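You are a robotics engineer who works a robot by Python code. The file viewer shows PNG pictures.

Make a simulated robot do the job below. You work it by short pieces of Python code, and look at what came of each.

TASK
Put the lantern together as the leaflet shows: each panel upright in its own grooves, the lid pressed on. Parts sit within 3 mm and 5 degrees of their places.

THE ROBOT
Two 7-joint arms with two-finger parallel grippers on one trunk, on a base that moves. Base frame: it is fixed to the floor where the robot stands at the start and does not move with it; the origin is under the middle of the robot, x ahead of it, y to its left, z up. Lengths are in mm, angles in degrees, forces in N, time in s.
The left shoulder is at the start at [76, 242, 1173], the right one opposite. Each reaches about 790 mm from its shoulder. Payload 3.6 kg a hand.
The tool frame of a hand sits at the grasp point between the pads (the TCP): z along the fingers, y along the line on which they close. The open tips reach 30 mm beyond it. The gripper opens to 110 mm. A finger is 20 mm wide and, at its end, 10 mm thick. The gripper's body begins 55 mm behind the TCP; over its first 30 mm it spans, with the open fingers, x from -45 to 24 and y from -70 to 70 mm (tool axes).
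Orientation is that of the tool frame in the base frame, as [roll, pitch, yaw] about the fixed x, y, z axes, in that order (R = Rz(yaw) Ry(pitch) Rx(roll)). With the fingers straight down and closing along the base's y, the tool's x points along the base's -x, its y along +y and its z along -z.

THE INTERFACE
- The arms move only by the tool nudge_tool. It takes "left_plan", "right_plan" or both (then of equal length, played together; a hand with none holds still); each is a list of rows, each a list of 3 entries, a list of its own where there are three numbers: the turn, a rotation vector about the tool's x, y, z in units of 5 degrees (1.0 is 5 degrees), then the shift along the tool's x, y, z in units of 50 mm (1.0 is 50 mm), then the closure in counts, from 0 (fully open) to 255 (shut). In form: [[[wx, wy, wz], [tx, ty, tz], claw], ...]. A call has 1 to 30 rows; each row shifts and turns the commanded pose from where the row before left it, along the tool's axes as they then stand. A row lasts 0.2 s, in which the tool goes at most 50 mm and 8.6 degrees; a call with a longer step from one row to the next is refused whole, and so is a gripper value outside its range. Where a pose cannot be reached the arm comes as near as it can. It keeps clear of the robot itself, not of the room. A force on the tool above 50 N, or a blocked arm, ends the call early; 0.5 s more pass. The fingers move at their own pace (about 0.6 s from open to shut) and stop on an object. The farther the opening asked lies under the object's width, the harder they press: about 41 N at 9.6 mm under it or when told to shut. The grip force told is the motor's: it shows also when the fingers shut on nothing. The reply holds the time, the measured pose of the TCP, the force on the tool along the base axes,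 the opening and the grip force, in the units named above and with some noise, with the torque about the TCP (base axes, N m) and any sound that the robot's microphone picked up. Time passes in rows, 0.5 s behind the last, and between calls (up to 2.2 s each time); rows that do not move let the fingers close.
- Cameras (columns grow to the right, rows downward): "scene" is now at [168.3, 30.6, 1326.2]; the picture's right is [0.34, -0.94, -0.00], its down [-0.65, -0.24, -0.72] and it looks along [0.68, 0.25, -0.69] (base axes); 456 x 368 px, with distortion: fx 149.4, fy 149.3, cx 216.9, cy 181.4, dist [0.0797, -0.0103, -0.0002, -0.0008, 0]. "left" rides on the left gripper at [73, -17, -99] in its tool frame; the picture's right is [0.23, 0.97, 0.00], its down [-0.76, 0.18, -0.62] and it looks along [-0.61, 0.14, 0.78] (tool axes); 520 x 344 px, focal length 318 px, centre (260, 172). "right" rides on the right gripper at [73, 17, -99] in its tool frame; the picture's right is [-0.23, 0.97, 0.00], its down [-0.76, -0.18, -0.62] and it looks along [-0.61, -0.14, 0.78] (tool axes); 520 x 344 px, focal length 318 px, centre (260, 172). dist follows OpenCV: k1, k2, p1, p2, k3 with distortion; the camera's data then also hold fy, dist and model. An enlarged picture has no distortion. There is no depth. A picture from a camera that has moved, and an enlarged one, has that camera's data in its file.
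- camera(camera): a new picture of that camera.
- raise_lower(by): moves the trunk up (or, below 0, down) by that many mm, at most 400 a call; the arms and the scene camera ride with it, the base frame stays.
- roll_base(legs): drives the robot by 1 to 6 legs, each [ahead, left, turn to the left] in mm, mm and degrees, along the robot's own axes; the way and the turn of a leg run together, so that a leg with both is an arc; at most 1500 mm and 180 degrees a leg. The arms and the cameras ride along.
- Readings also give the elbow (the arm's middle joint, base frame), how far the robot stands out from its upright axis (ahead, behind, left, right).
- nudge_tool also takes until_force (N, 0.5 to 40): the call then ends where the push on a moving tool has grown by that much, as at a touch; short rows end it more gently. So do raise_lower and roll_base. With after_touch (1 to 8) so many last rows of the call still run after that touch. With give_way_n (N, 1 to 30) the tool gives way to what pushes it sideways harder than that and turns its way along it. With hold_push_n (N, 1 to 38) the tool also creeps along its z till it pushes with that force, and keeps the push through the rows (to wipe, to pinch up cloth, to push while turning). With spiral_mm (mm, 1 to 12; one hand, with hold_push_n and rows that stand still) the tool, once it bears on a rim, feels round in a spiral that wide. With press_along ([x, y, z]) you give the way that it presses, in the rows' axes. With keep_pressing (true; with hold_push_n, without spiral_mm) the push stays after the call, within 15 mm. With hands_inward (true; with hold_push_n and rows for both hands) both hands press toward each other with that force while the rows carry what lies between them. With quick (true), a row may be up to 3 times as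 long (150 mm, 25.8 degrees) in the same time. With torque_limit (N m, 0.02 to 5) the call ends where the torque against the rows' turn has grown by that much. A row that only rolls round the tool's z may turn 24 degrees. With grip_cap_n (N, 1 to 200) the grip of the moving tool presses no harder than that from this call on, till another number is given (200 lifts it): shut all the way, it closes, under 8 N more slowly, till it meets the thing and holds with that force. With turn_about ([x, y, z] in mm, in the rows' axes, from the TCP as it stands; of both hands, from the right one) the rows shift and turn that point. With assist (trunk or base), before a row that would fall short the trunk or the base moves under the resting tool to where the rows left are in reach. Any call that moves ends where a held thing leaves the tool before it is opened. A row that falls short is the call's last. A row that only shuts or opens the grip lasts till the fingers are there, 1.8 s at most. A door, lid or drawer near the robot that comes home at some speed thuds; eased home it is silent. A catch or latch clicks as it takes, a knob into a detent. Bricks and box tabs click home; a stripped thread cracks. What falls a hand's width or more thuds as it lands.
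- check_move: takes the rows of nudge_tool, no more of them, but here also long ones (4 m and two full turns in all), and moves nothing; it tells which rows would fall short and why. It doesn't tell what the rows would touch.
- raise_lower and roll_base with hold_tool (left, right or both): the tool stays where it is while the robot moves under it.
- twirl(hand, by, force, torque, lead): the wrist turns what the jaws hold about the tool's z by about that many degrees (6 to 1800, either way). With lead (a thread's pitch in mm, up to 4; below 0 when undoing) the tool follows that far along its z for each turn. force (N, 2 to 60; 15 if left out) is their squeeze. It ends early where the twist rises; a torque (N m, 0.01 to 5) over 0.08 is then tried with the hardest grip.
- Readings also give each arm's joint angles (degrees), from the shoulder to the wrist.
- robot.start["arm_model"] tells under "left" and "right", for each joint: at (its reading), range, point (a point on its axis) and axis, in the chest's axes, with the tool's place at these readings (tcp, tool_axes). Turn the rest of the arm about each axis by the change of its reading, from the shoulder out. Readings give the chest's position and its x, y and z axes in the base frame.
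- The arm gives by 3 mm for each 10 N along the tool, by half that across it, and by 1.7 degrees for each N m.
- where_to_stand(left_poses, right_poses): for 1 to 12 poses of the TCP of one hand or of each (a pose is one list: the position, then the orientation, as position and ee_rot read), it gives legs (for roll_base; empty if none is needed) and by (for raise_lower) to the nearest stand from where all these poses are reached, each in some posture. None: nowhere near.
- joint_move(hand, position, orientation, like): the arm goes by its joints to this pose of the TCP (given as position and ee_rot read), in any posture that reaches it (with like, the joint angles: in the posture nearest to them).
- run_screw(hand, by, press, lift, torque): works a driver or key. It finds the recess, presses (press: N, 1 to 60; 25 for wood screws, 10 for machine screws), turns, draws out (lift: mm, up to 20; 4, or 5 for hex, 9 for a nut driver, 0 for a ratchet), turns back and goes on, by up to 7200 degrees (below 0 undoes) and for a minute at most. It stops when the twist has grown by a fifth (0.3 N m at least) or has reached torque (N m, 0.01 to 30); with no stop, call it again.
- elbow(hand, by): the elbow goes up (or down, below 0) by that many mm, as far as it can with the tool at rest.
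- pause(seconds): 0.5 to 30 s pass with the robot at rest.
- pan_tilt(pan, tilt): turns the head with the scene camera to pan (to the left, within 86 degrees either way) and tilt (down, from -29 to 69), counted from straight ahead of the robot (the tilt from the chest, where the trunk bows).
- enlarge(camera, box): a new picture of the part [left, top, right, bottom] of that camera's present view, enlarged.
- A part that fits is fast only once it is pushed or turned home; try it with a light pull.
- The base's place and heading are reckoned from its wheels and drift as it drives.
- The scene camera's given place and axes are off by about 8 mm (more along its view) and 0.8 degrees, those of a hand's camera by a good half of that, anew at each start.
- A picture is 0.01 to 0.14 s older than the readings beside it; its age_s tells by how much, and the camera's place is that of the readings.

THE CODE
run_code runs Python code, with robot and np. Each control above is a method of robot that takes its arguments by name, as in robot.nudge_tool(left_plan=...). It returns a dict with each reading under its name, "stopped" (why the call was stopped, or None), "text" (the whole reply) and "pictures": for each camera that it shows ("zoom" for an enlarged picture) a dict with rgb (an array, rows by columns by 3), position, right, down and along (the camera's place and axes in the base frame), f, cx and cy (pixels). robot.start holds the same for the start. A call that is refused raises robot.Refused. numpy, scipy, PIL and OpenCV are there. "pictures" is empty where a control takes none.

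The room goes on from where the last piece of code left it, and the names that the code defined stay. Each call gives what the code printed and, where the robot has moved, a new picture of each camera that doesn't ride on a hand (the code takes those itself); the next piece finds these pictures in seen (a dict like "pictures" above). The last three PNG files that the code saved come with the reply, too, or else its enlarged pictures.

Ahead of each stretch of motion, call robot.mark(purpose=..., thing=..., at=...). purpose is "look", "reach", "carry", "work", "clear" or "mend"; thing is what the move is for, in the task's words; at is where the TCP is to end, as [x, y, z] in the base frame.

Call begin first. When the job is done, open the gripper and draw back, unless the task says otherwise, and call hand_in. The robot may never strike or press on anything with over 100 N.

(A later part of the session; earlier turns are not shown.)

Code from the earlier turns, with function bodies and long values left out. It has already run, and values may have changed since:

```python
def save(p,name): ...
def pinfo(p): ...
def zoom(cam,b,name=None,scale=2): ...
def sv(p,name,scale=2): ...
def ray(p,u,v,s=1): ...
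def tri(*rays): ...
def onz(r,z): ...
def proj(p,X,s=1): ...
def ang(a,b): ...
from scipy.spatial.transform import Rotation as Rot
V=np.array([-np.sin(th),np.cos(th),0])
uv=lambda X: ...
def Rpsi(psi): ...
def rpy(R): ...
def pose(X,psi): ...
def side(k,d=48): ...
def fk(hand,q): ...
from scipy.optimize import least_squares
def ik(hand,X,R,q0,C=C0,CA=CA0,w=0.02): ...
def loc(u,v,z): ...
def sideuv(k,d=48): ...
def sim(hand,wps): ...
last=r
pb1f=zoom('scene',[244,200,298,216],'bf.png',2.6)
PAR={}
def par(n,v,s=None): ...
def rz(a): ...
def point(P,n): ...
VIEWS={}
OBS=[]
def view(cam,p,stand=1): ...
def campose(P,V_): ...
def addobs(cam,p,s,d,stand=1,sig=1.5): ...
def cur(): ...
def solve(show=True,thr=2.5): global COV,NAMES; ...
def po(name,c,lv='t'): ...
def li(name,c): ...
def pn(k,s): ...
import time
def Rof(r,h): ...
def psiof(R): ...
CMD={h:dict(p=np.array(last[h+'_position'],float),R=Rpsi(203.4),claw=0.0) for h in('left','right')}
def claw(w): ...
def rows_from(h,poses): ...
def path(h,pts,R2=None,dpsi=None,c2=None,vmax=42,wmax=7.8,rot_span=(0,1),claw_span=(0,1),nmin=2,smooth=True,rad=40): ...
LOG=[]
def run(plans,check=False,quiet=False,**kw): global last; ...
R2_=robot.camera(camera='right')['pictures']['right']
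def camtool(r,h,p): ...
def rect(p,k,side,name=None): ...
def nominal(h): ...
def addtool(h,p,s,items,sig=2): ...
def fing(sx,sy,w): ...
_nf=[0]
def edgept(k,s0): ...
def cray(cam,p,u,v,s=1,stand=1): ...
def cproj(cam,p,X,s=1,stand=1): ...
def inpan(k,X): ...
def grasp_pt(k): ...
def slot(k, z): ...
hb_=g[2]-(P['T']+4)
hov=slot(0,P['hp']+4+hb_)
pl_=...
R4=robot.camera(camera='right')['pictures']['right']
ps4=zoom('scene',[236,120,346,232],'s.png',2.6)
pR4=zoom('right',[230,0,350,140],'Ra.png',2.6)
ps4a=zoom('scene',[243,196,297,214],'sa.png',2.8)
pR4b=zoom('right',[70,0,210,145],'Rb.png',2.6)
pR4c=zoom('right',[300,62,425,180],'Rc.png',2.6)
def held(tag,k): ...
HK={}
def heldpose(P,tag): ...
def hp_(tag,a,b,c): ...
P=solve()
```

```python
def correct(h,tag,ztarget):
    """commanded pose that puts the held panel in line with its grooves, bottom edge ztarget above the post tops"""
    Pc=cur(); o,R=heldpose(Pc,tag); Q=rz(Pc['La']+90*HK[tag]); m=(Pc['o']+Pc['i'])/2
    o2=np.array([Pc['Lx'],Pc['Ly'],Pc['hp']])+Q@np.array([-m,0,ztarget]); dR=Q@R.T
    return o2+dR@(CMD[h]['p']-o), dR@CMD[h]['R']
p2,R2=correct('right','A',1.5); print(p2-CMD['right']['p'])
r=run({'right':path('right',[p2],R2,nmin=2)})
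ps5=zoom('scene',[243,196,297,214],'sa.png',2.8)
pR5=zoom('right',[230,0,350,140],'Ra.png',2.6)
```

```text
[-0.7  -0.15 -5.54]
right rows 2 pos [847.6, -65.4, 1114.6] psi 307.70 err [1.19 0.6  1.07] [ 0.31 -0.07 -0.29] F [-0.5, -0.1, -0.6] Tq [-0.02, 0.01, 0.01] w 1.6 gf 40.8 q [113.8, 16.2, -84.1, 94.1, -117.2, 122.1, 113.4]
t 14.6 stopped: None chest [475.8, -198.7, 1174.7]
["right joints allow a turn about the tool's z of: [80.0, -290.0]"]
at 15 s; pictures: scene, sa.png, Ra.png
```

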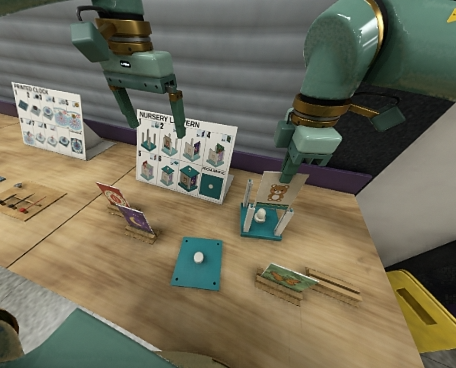

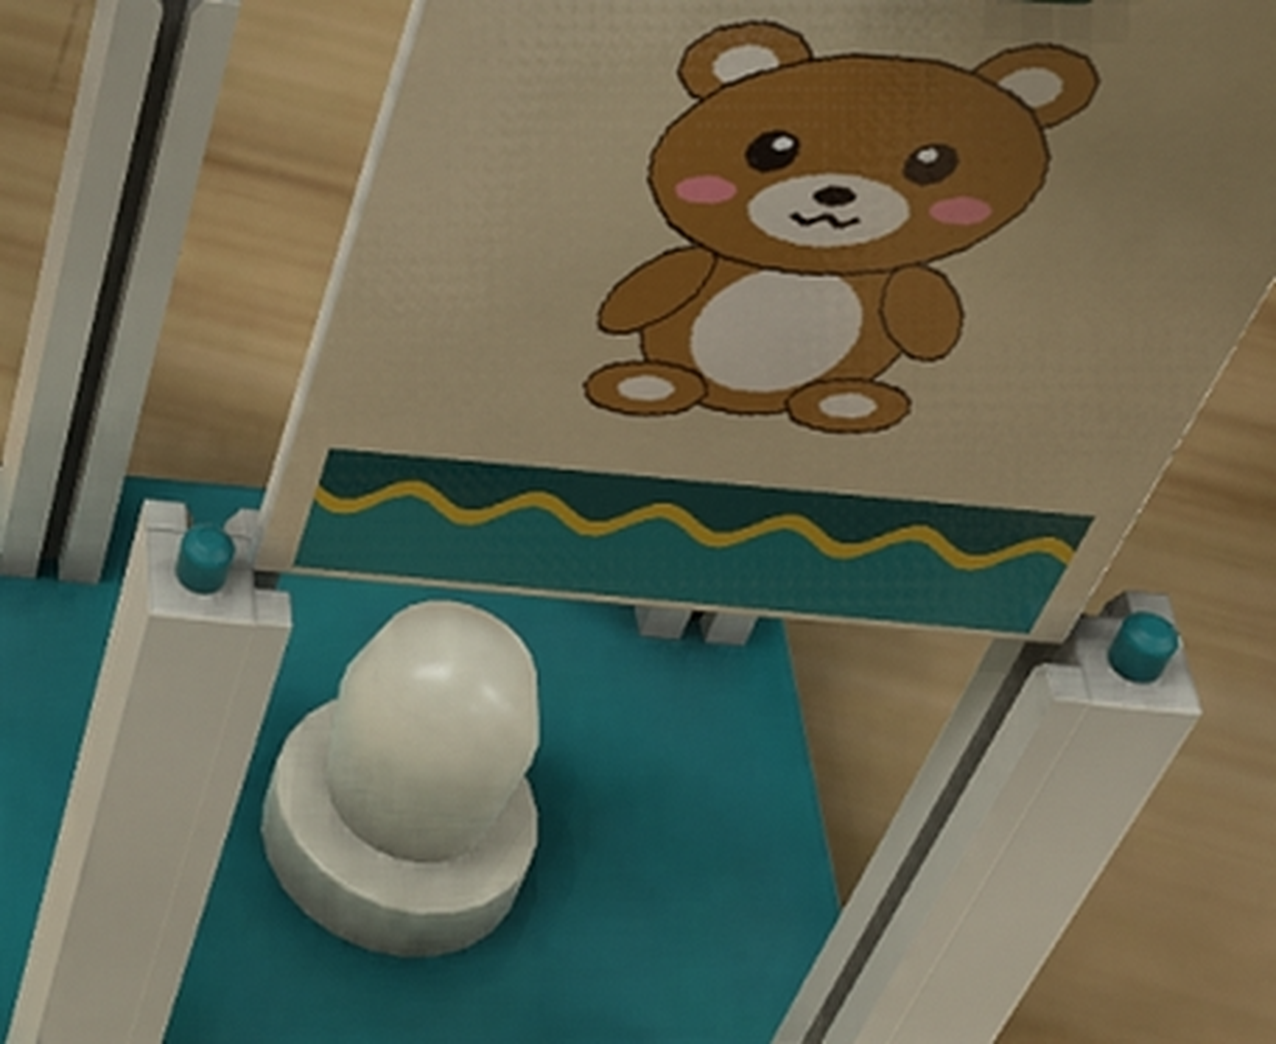

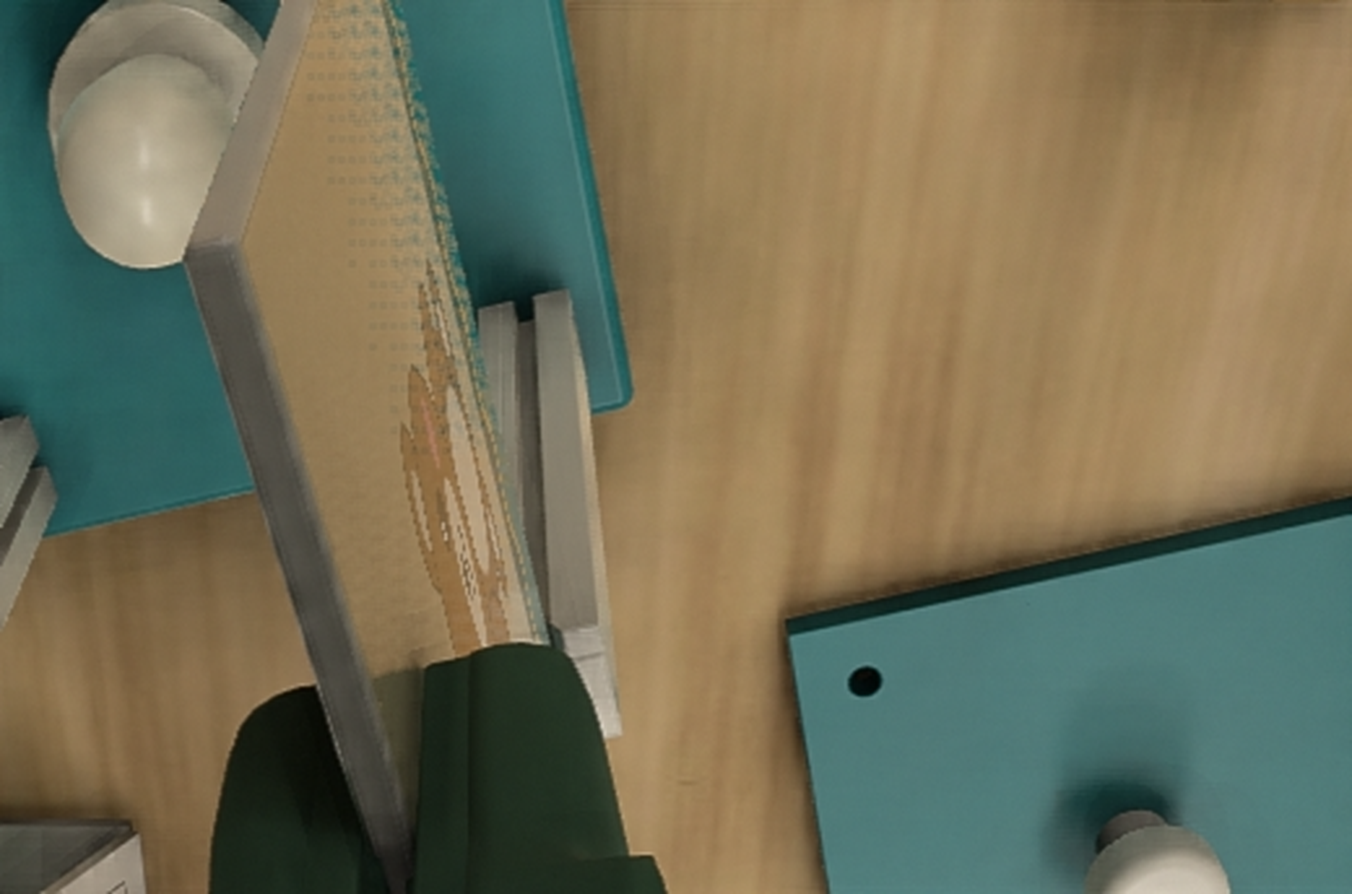

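```python
def subsolve(tag,obs0,extra=()):
    """fit only the held pose, the views and free edge points of the observations from obs0 on"""
    sub=OBS[obs0:]; vids={o[0]['id'] for o in sub}
    names=[n for n in PAR if n.startswith(tag+'_') or n.split('_')[0] in vids or n in extra or (n.startswith('v_e') and int(n[3:])>NF0)]
    base=cur(); x0=np.array([base[n] for n in names]); pri=[(i,PAR[n][1],PAR[n][2]) for i,n in enumerate(names) if PAR[n][2]]
    def f(x):
        P=dict(base); P.update(zip(names,x)); cp={}; out=[]
        for V_,n,m,s in sub:
            if V_['id'] not in cp: cp[V_['id']]=campose(P,V_)
            t,R,k=cp[V_['id']]; d=R.T@(point(P,n)-t); out.append((k*d[:2]/d[2]-m)/s)
        return np.r_[np.concatenate(out),[(x[i]-m)/s for i,m,s in pri]]
    s=least_squares(f,x0,loss='soft_l1',f_scale=2,x_scale='jac')
    for n,v in zip(names,s.x): PAR[n][0]=v
    sd=np.sqrt(np.diag(np.linalg.pinv(s.jac.T@s.jac))); res=s.fun[:2*len(sub)].reshape(-1,2)
    print('rms',np.sqrt((res**2).mean()).round(2))
    for (V_,n,m,sg),e in zip(sub,res):
        if np.abs(e).max()>2: print('  big',V_['id'],V_['cam'],n if n[0]!='fn' else n[2],e)
    print('; '.join(f'{n}={v:.2f}±{e:.2f}' for n,v,e in zip(names,s.x,sd) if not n.startswith('v_')))
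    return cur()
def fixpri():
    for k,v in PAR.items():
        if k.startswith('v') and not k.startswith('v_'): v[2]=(0.7 if '_t' in k else 0.1)
n0=len(OBS); NF0=_nf[0]; held('B',0)
addobs('scene',ps5,2.8,[(po('FL','oo'),(150,616)),(po('FL','og'),(257,624)),(po('FL','oi'),(291,627)),(po('FL','io'),(144,501)),(po('FR','oi'),(1051,698)),(po('FR','og'),(1089,703)),(po('FR','oo'),(1200,714)),(po('FR','io'),(1167,597)),(po('BR','ii','b'),(637,635)),(po('BR','io','b'),(744,645)),
 (hp_('B',-1,'R','bot'),(1063,643)),(hp_('B',-1,'bL','bh'),(329,448)),(hp_('B',-1,'bR','bh'),(1094,517)),(hp_('B',-1,'bL','bb'),(294,566)),(hp_('B',-1,'bR','bb'),(1029,634)),(hp_('B',1,'L',70),(412,2)),(hp_('B',-1,'R',50),(1272,285))])
addobs('right',pR5,2.6,[(hp_('B',-1,'R','top'),(243,243)),(hp_('B',1,'R','top'),(186,252)),(hp_('B',1,'R',90),(281,2)),(hp_('B',1,0,'top'),(316,685)),(hp_('B',-1,44,'bot'),(547,643)),(hp_('B',-1,10,'bot'),(485,365)),
 (po('FL','oi'),(598,625)),(po('FL','oo'),(622,736)),(po('FL','oi','b'),(568,289)),(po('FL','ii','b'),(478,310)),(li('BR','h'),(865,681)),(li('BR','c'),(788,634))])
fixpri(); P=subsolve('B',n0)
```

```text
rms 0.6
B_n=0.16±0.19; B_e=0.99±0.15; B_z=1.36±0.31; B_yaw=0.06±0.13; B_roll=0.09±0.10; B_tilt=-0.19±0.10; v7_t0=-0.10±0.38; v7_r0=0.00±0.05; v7_t1=0.01±0.39; v7_r1=0.05±0.05; v7_t2=-0.41±0.46; v7_r2=0.02±0.06; v8_t0=-1.16±0.34; v8_r0=0.03±0.05; v8_t1=-0.92±0.32; v8_r1=-0.01±0.06; v8_t2=0.35±0.56; v8_r2=0.02±0.08
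at 15 s; pictures: none, as the robot has not moved
```

```python
def insert_plan(h,tag,z0=1.2):
    p2,R2=correct(h,tag,z0); c=CMD[h]['claw']; D=P['hp']-P['hb']+z0
    ds=[0,0,1.5,3,5,8]+list(np.linspace(8,D-6,10)[1:])+[D-3.5,D-1.5,D,D+0.8]
    return [(p2-np.array([0,0,d]),R2,c) for d in ds]
pl_=insert_plan('right','B'); print(pl_[0][0]-CMD['right']['p'],pl_[-1][0])
r=run({'right':pl_},until_force=4)
ps6=zoom('scene',[232,165,316,245],'sa.png',2.8)
```

```text
[ 0.69 -0.44 -0.16] [847.09 -66.44 981.18]
right rows 19 pos [848.2, -67.1, 981.5] psi 307.80 err [ 1.11 -0.66  0.32] [ 0.09  0.03 -0.13] F [-2.0, -0.5, 0.9] Tq [0.02, -0.07, -0.07] w 1.6 gf 41.1 q [98.8, 17.4, -89.6, 99.0, -125.6, 110.2, 121.6]
t 22.0 stopped: stopped in row 19 (right hand): the force on the tool changed by as much as was asked; the commanded pose now lies on the row's line, as far along as the tool got chest [475.5, -198.8, 1174.7]
["right joints allow a turn about the tool's z of: [70.0, -300.0]", "stopped in row 19 (right hand): the force on the tool changed by as much as was asked; the commanded pose now lies on the row's line, as far along as the tool got"]
at 22 s; pictures: scene, sa.png
```

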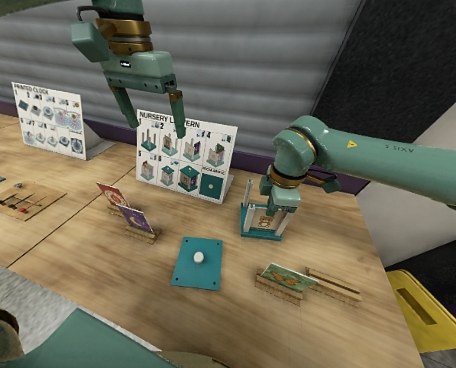

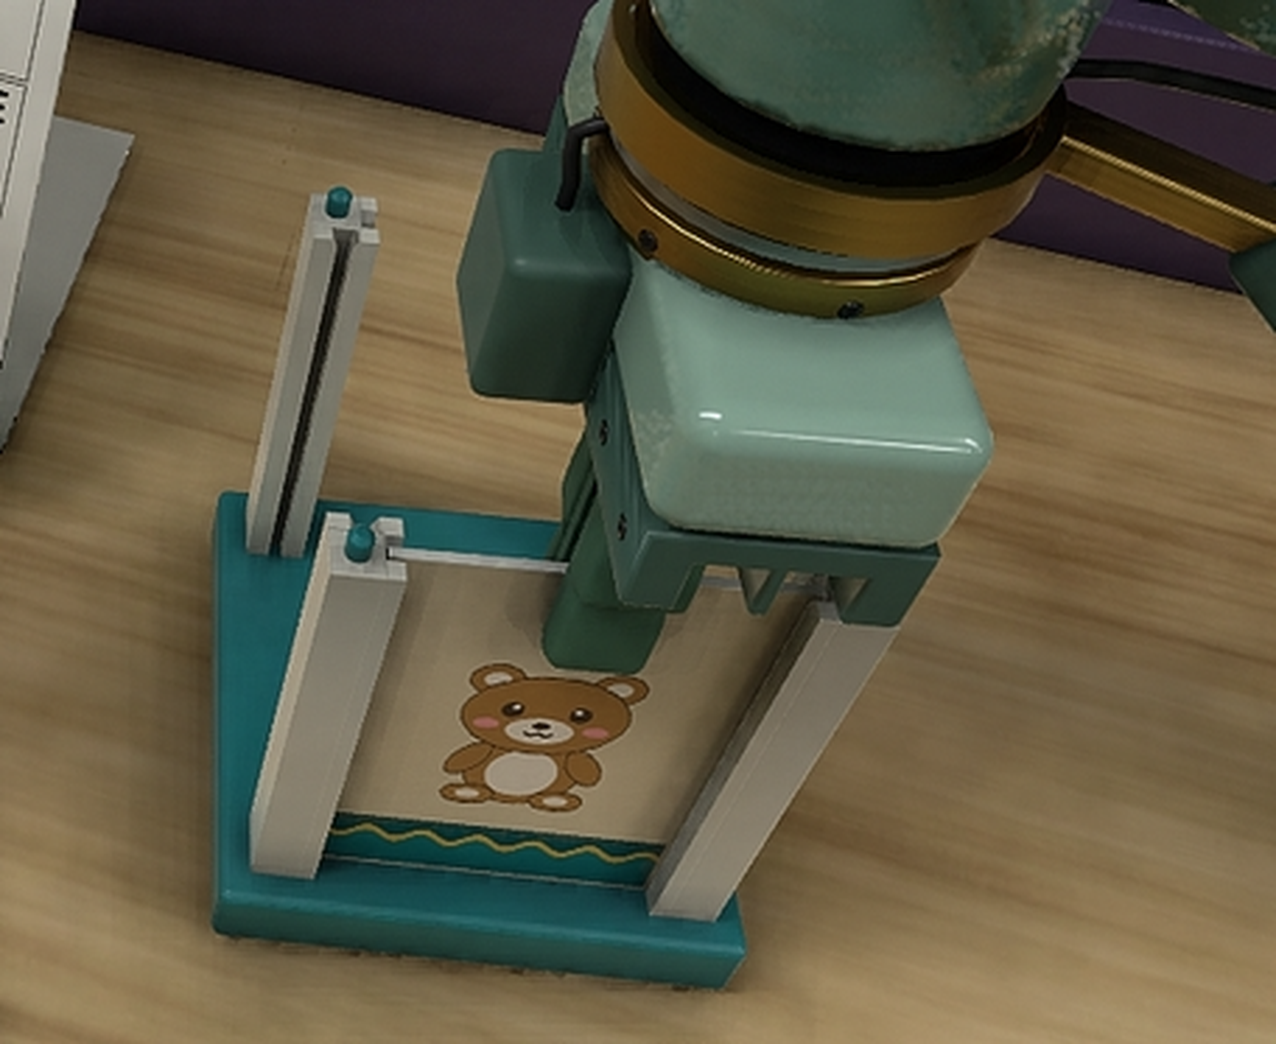

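```python
CMD['right']['p']=CMD['right']['p']+[0,0,0.4]
p0=CMD['right']['p']; R0_=CMD['right']['R']
park=np.array([P['buttx'],P['butty'],1050])+rz(P['butta'])@np.array([5,-110,0])
robot.mark(purpose='clear',thing='the bear panel',at=[float(x) for x in park])
CMD_save=dict(CMD['right']); CMD['right']['claw']=claw(26)
pl_=path('right',[np.array([p0[0],p0[1],1050]),park],Rpsi(270+P['butta']),c2=claw(60),rot_span=(0.25,1),claw_span=(0.25,1),rad=35)
CMD['right']=CMD_save
pl_=[(p0,R0_,claw(26))]+pl_
print(np.array([x[0] for x in pl_]))
r=run({'right':pl_})
R7=robot.camera(camera='right')['pictures']['right']; sv(R7,'R7.png',2.2)
ps7=zoom('scene',[230,174,304,246],'sa.png',2.6)
```

```text
[[ 847.09  -66.44  981.58]
 [ 847.09  -66.44  994.56]
 [ 847.01  -66.82 1022.36]
 [ 842.39  -88.59 1048.65]
 [ 834.71 -124.77 1050.  ]
 [ 827.01 -161.06 1050.  ]
 [ 819.31 -197.34 1050.  ]
 [ 811.61 -233.62 1050.  ]
 [ 805.84 -260.83 1050.  ]
 [ 803.14 -273.53 1050.  ]]
right rows 10 pos [803.1, -272.4, 1050.3] psi 294.30 err [-0.04  1.13  0.3 ] [0.14 0.17 0.07] F [-0.1, -0.3, 0.0] Tq [0.0, 0.01, 0.0] w 59.9 gf 0.1 q [104.2, 54.9, -78.9, 139.0, -117.5, 120.4, 133.3]
t 25.2 stopped: None chest [475.7, -198.7, 1174.7]
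["right joints allow a turn about the tool's z of: [60.0, -310.0]"]
at 25 s; pictures: scene, R7.png, sa.png
```

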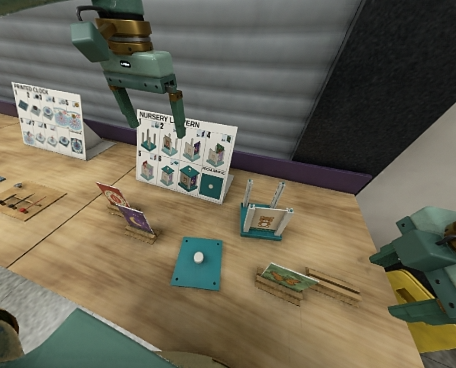

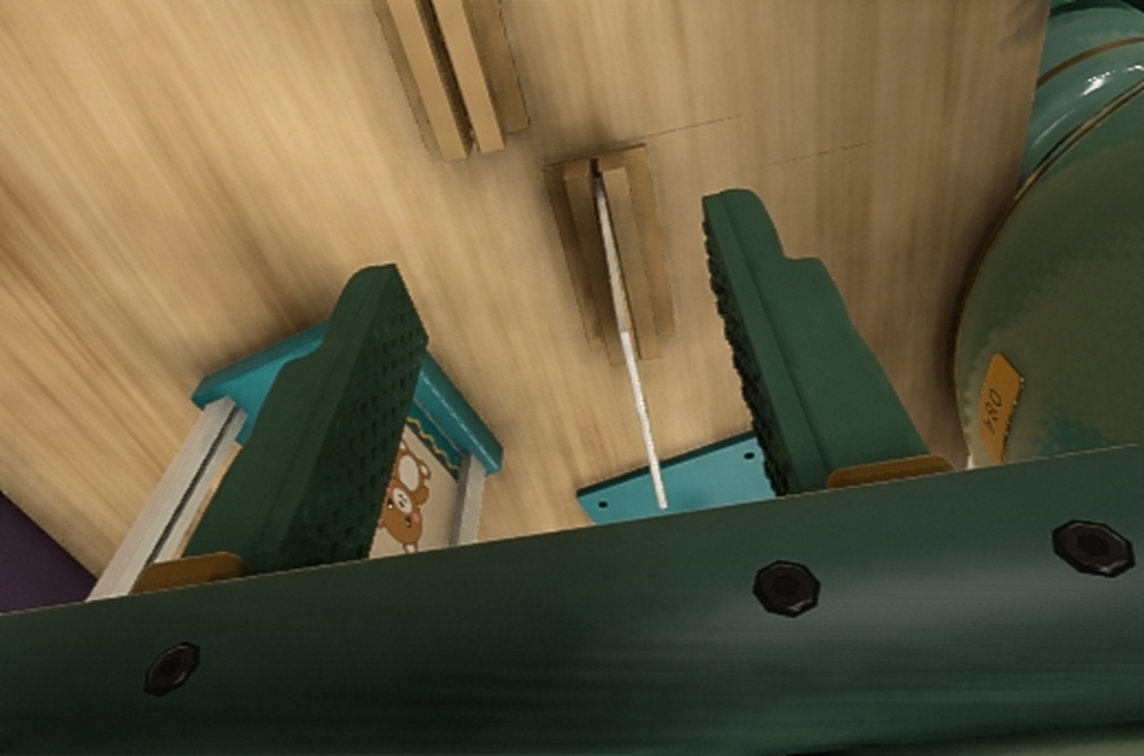

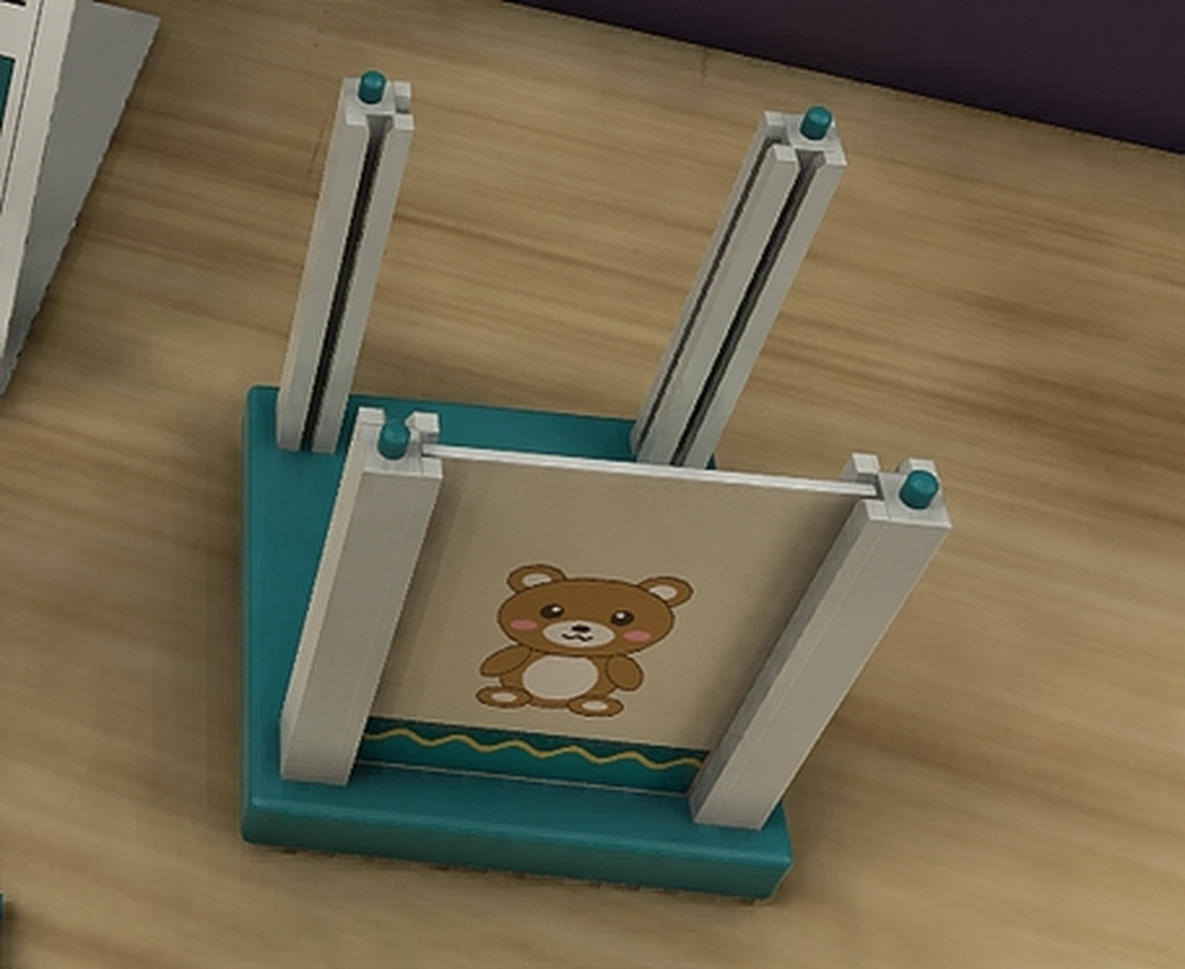

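```python
X,e=tri(cray('right',R2_,1132,392,2.2),cray('right',R7,1002,353,2.2)); print(X,e,uv(X))
for q in [(955,370),(960,300),(1020,195),(1080,125),(1140,80),(968,460),(1045,0),(1020,180),(1030,100),(1140,10)]:
    o,d=cray('right',R7,*q,2.2)
    out=[]
    for vv in (uv(X)[1],-372):
        t=(vv-o@V)/(d@V); Y=o+t*d; out.append((uv(Y),round(Y[2])))
    Y=onz((o,d),P['T']); print(q,out,'table',uv(Y))
pz=zoom('right',[400,0,520,220],'self.png',2.6)
pz2=zoom('scene',[60,290,330,368],'self2.png',2.6)
```

```text
[ 587.34 -196.29  893.36] [0.3, 0.3] (461, -413)
(955, 370) [((483, -413), 899), ((460, -372), 854)] table (443, -341)
(960, 300) [((461, -413), 848), ((434, -372), 795)] table (447, -392)
(1020, 195) [((390, -413), 758), ((350, -372), 689)] table (426, -450)
(1080, 125) [((318, -413), 685), ((266, -372), 601)] table (405, -480)
(1140, 80) [((253, -413), 634), ((189, -372), 542)] table (383, -496)
(968, 460) [((500, -413), 951), ((480, -372), 916)] table (425, -260)
(1045, 0) [((209, -413), 419), ((137, -372), 287)] table (431, -539)
(1020, 180) [((382, -413), 741), ((341, -372), 668)] table (427, -458)
(1030, 100) [((323, -413), 630), ((271, -372), 537)] table (429, -497)
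(1140, 10) [((174, -413), 498), ((95, -372), 381)] table (391, -526)
at 25 s; pictures: self.png, self2.png
```

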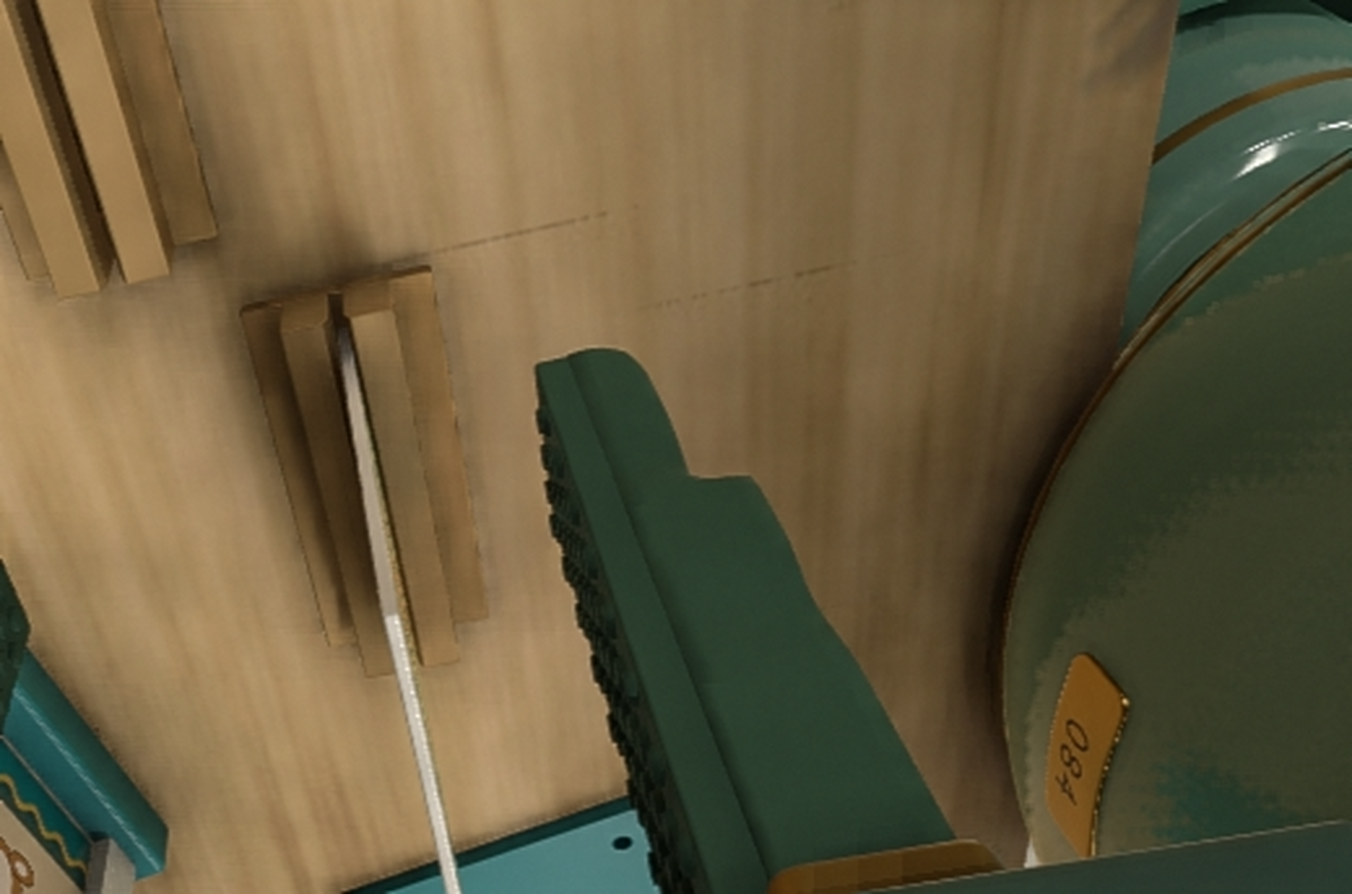

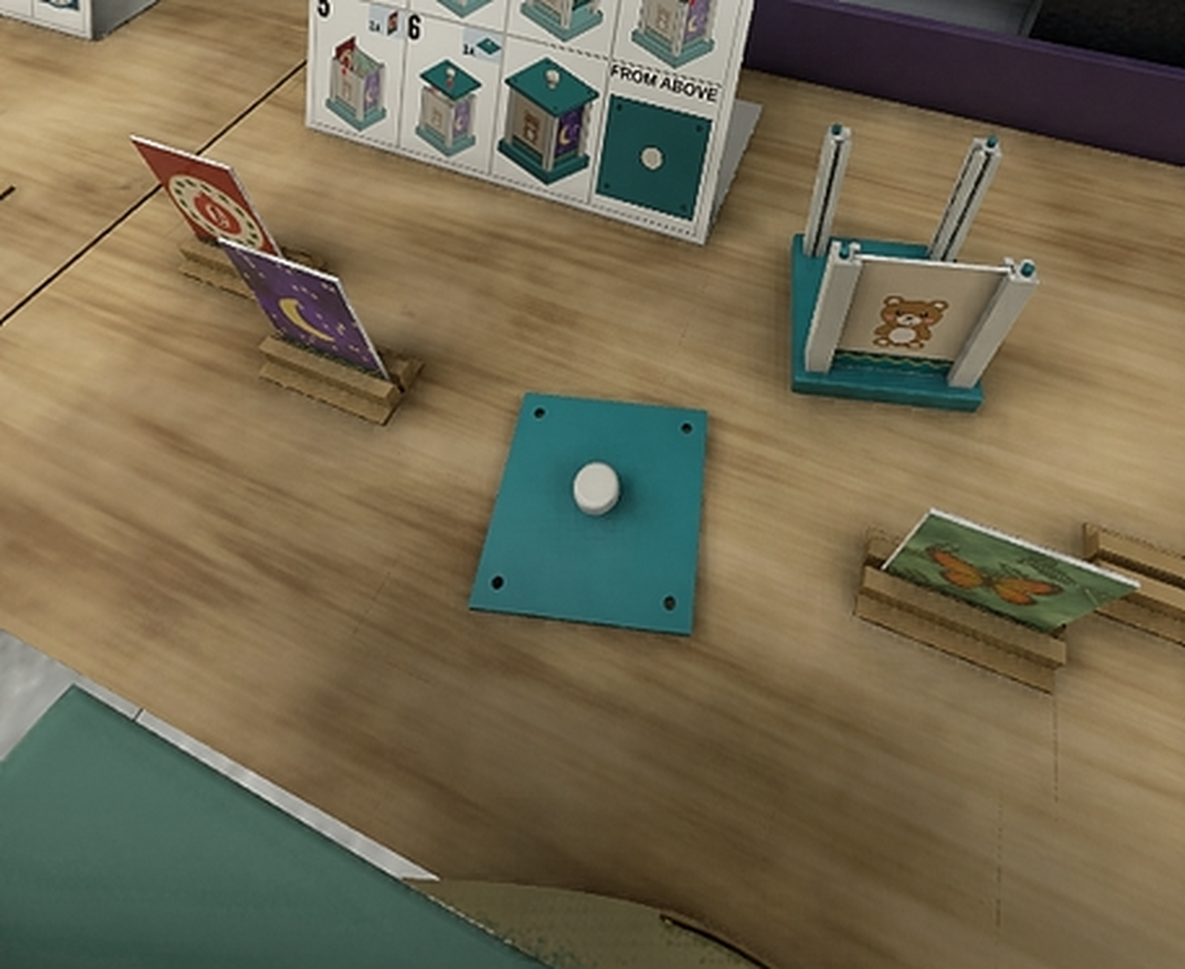

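```python
import re
lp=np.array([eval(re.search(r'left_position: (.*)',t).group(1)) for t in LOG]); lr=np.array([eval(re.search(r'left_ee_rot: (.*)',t).group(1)) for t in LOG])
print(lp.mean(0),lp.std(0)); Rm=Rot.from_euler('xyz',lr,degrees=True).mean(); print(Rm.as_euler('xyz',degrees=True))
CMD['left']=dict(p=lp.mean(0),R=Rm.as_matrix(),claw=0.0)
g=grasp_pt('moon'); print(g)
pl_=path('left',[g+[0,0,65]],Rpsi(90+P['moona']),c2=claw(60))
r=run({'left':pl_},check=True)
if 'every row' in r['text']:
    robot.mark(purpose='reach',thing='the moon panel',at=[float(x) for x in g])
    r=run({'left':pl_})
    L8=robot.camera(camera='left')['pictures']['left']; sv(L8,'L8.png',2.2)
```

```text
[ 711.22  192.15 1185.77] [0.13 0.1  0.05]
[ 180.     0.  -156.5]
[578.81 228.04 964.86]
14 rows: every row is in reach
left rows 14 pos [579.3, 228.3, 1030.8] psi 113.90 err [0.49 0.26 0.94] [-0.17  0.14 -0.33] F [0.6, -0.2, -0.4] Tq [-0.01, 0.02, -0.01] w 60.2 gf 0.1 q [106.2, 87.6, -86.0, 137.1, 139.6, -120.3, 1.8]
t 28.7 stopped: None chest [475.7, -198.8, 1174.7]
["left joints allow a turn about the tool's z of: [170.0, -170.0]"]
at 29 s; pictures: scene, L8.png
```

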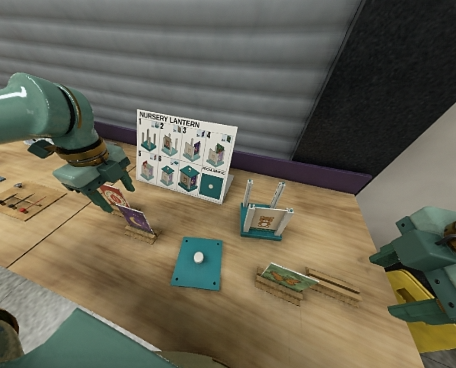

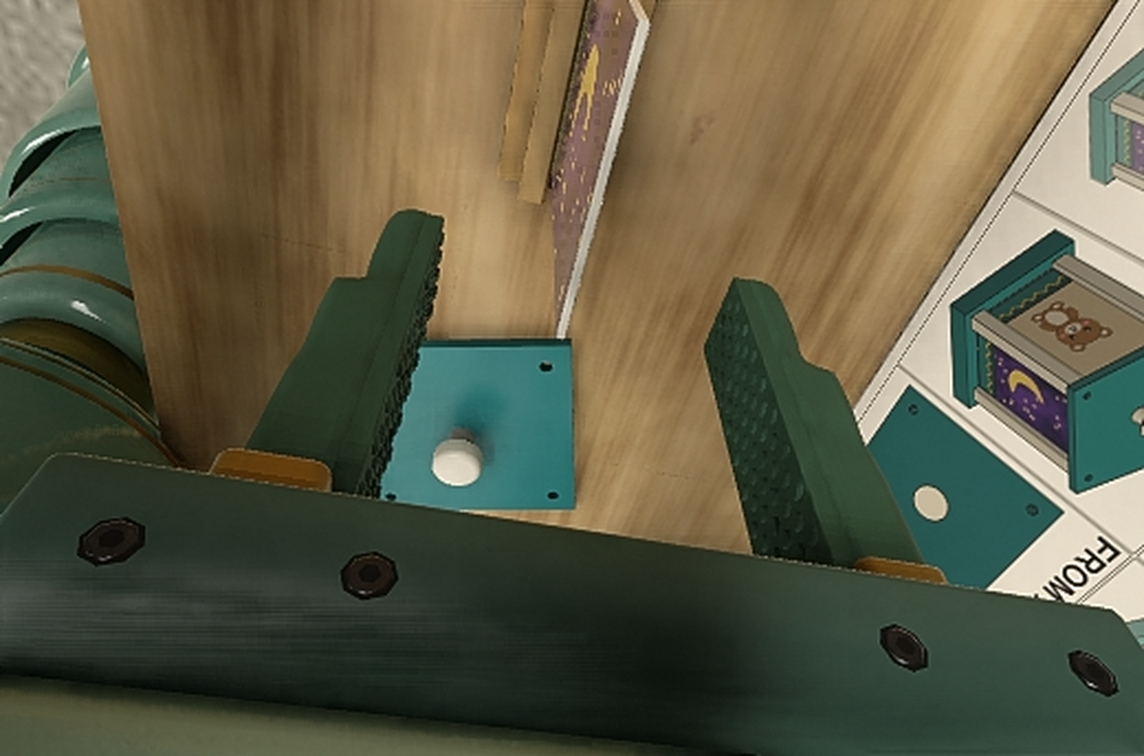

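```python
pL8a=zoom('left',[200,0,320,160],'La.png',2.6)
pL8b=zoom('left',[170,140,280,240],'Lb.png',2.6)
pR7a=zoom('right',[230,130,360,240],'Ra.png',2.6)
print(camtool(last,'left',L8)[0])
```

```text
[ 73.39 -17.51 -97.47]
at 29 s; pictures: La.png, Lb.png, Ra.png
```

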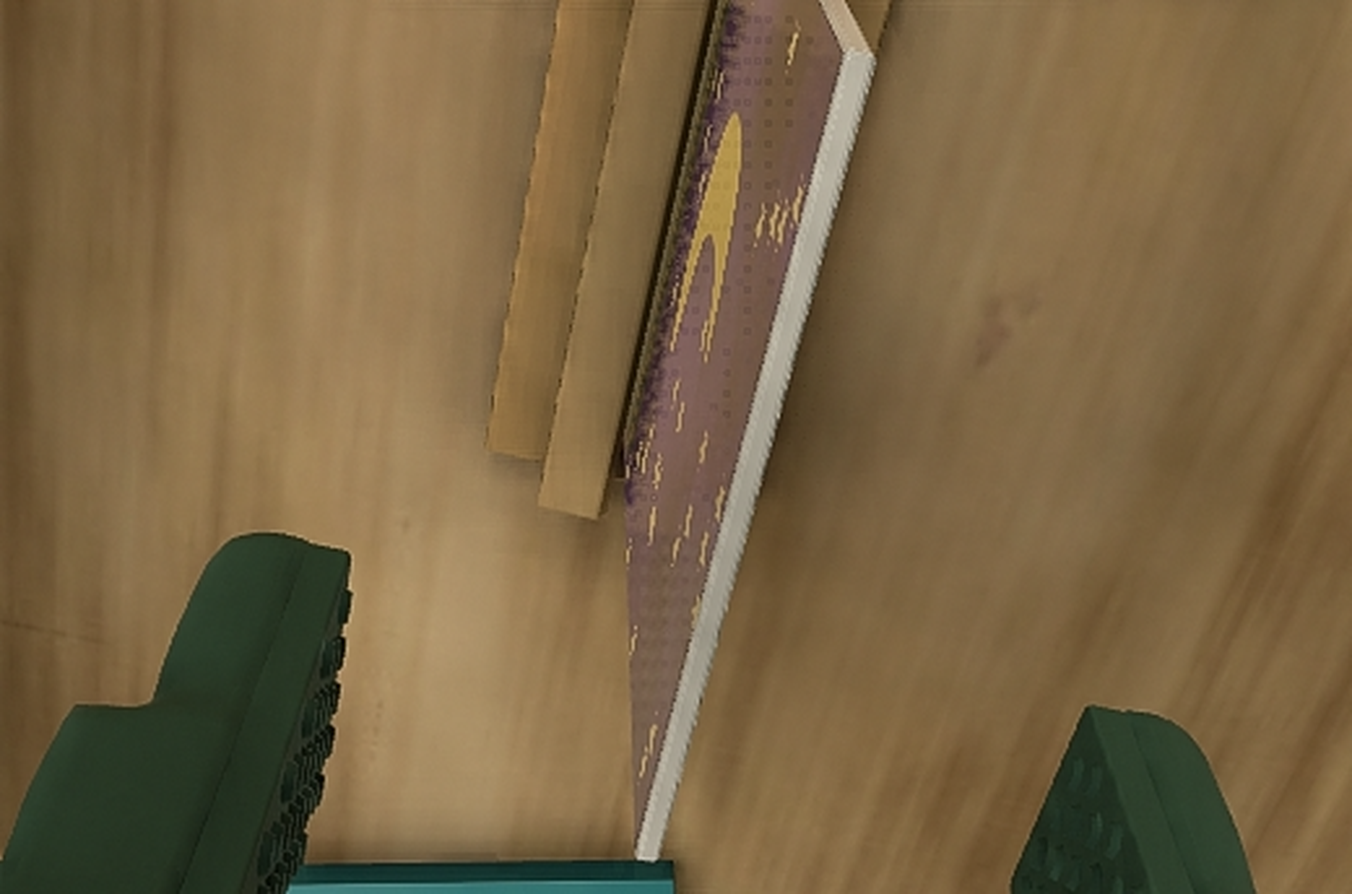

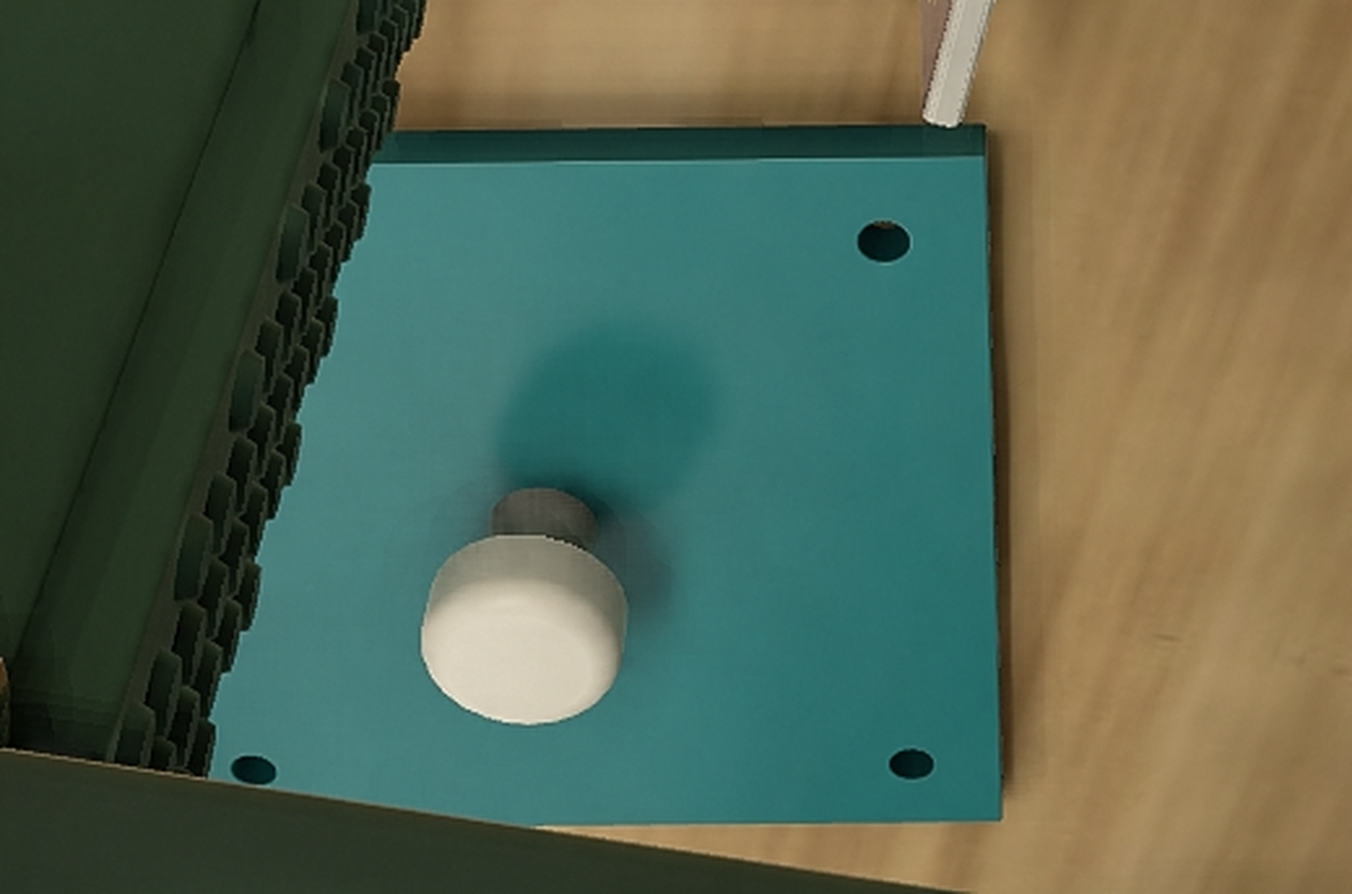

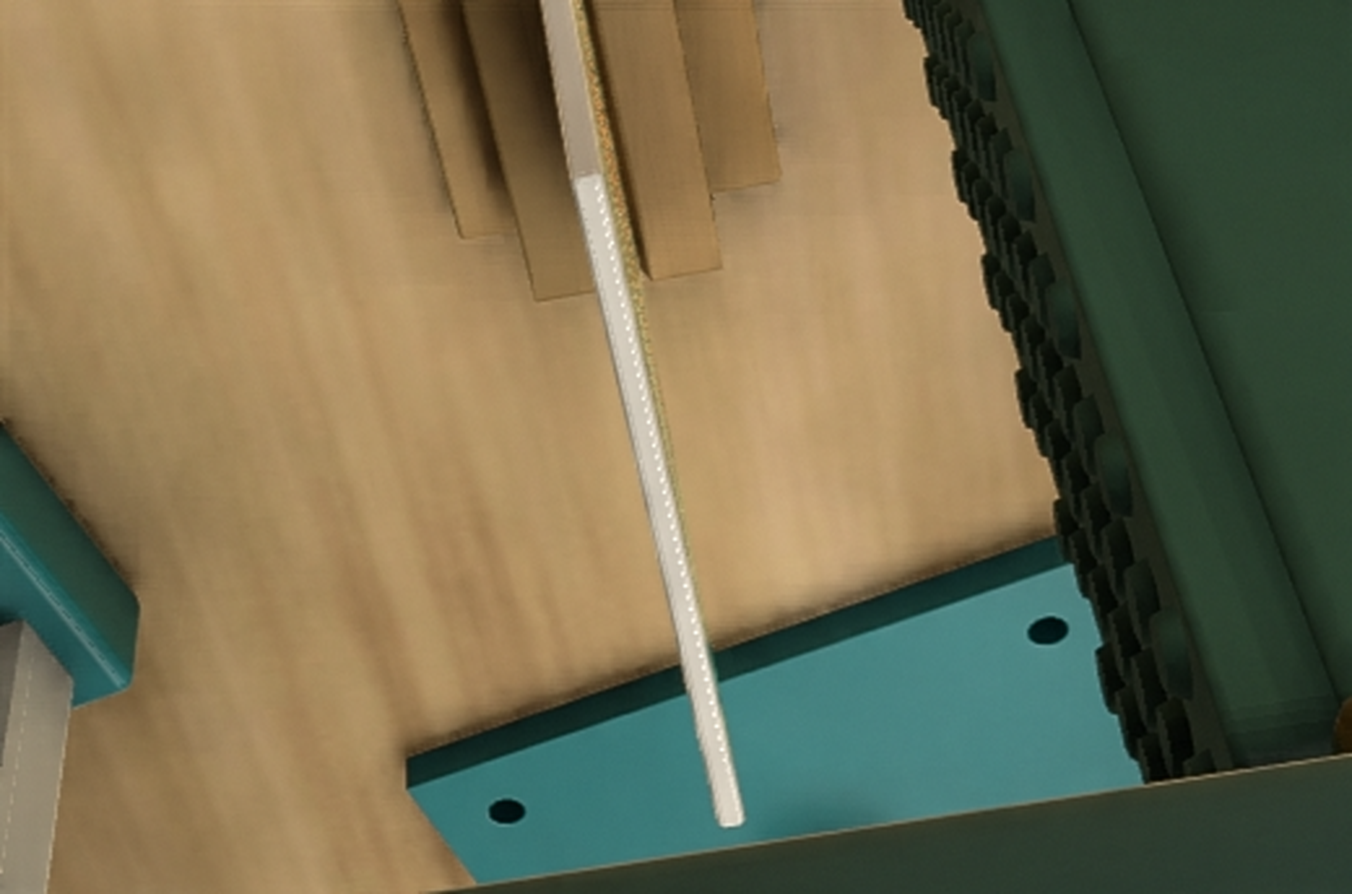

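```python
addobs('left',pL8a,2.6,{pn('moon','L'):(860,52),pn('moon','R'):(647,861)})
addobs('left',pL8b,2.6,{li('BL','h'):(884,242),li('BR','h'):(911,764),li('FR','h'):(254,770),li('BL','c'):(985,156),li('BL','b'):(986,125),li('BR','c'):(1001,820)})
addobs('right',pR7a,2.6,{pn('butt','R'):(588,177),pn('butt','L'):(732,826),li('BR','h'):(507,811),li('FR','h'):(1048,630),li('BR','c'):(407,789),li('BR','b'):(407,758)})
addtool('left',pL8a,2.6,[(fing(1,-1,60.2),(351,551)),(fing(1,1,60.2),(1088,705))])
fixpri(); t0=time.time(); P=solve(); print(time.time()-t0)
print(grasp_pt('moon'),grasp_pt('butt'))
```

```text
rms 0.58 n 207
  big v2 scene ('post', -1, 1, 'oo', 't') [ 2.62 -2.04]
T=820.90±0.89; Lx=886.43±0.43; Ly=-35.18±0.43; La=37.40±0.07; o=57.94±0.10; i=42.02±0.08; hb=845.08±0.87; hp=975.38±0.81; Dx=649.19±0.44; Dy=21.58±0.43; Da=38.08±0.08; dl=65.74±0.12; dp=51.96±0.10; dt=828.30±0.87; W=90.52±0.18; Hs=956.00±0.79; pomx=574.85±0.72; pomy=369.43±0.76; poma=24.11±0.28; moonx=582.33±0.56; moony=230.25±0.54; moona=24.28±0.15; buttx=752.78±0.42; butty=-175.27±0.51; butta=24.05±0.16; bearx=851.48±0.48; beary=-273.14±0.61; beara=24.20±0.16; scene_t0=2.06±0.67; scene_r0=-0.73±0.07; scene_t1=3.64±0.77; scene_r1=-0.10±0.08; scene_t2=6.58±1.23; scene_r2=-0.49±0.07; scene_f=0.0005; left_t0=-1.73±0.28; left_r0=-0.09±0.09; left_t1=-1.84±0.39; left_r1=-0.22±0.09; left_t2=-3.77±0.81; left_r2=0.08±0.06; left_f=-0.0025; right_t0=3.77±0.22; right_r0=-0.25±0.07; right_t1=-0.47±0.38; right_r1=-0.12±0.08; right_t2=4.59±0.94; right_r2=-0.07±0.07; right_f=-0.0000; od_x=-1.33±0.98; od_y=-4.19±1.21; od_a=0.09±0.10; fx=9.71±0.07; fz=29.91±0.49; fo=1.06±0.22; g=45.94±0.11; H=129.00±0.54; th=2.94±0.07; bw=40.87±0.11; bh=23.17±0.26; bb=1.35±0.25; A_n=1.00±0.17; A_e=-0.33±0.14; A_z=7.09±0.33; A_yaw=-0.57±0.12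; A_roll=-0.01±0.09; A_tilt=-0.13±0.10; B_n=0.17±0.20; B_e=0.99±0.16; B_z=1.39±0.39; B_yaw=0.06±0.14; B_roll=0.09±0.11; B_tilt=-0.16±0.11
9.11000394821167
[578.14 228.36 965.  ] [ 757.34 -173.23  965.  ]
at 29 s; pictures: none, as the robot has not moved
```

```python
def grab(h,k,psi,name):
    g=grasp_pt(k)
    robot.mark(purpose='reach',thing=name,at=[float(x) for x in g])
    far=np.linalg.norm(CMD[h]['p'][:2]-g[:2])>20
    pl_=path(h,[g+[0,0,55 if far else 35],g],Rpsi(psi),c2=claw(28),vmax=32 if far else 25,rot_span=(0,0.5),claw_span=(0,0.9),rad=25)
    pl_+=[(g,pl_[-1][1],claw(12)),(g,pl_[-1][1],255)]
    return run({h:pl_})
r=grab('left','moon',90+P['moona'],'the moon panel')
L9=robot.camera(camera='left')['pictures']['left']; sv(L9,'L9.png',2.2)
g=CMD['left']['p']; hb_=g[2]-(P['Hs']-P['H'])
hov=slot(1,P['hp']+4+hb_); print(hov,hb_)
pl_=path('left',[np.array([g[0],g[1],1140]),np.array([hov[0],hov[1],1140]),hov],Rpsi(P['La']),rot_span=(0.15,0.8),vmax=40,rad=100)
print(np.array([x[0] for x in pl_]))
r=run({'left':pl_},check=True)
```

```text
left rows 7 pos [578.6, 230.2, 963.2] psi 114.20 err [ 0.46  1.84 -1.8 ] [ 0.04 -0.09 -0.08] F [1.3, 0.4, 1.6] Tq [0.03, -0.01, 0.04] w 1.6 gf 40.8 q [96.5, 88.6, -91.6, 138.3, 120.2, -105.7, -6.1]
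t 30.8 stopped: None chest [475.6, -198.9, 1174.8]
["left joints allow a turn about the tool's z of: [160.0, -170.0]"]
[ 916.79  -74.9  1117.38] 137.99617586275872
[[ 578.14  228.36  978.14]
 [ 578.14  228.36 1006.3 ]
 [ 578.14  228.36 1043.84]
 [ 580.56  226.19 1081.14]
 [ 593.53  214.58 1113.96]
 [ 617.2   193.38 1133.3 ]
 [ 644.68  168.77 1139.56]
 [ 672.64  143.74 1140.  ]
 [ 700.6   118.69 1140.  ]
 [ 728.57   93.65 1140.  ]
 [ 756.53   68.61 1140.  ]
 [ 784.5    43.57 1140.  ]
 [ 812.46   18.52 1140.  ]
 [ 840.43   -6.52 1140.  ]
 [ 868.39  -31.56 1139.56]
 [ 896.3   -56.55 1137.41]
 [ 916.26  -74.43 1130.37]
 [ 916.79  -74.9  1117.38]]
18 rows: every row is in reach
at 31 s; pictures: scene, L9.png
```

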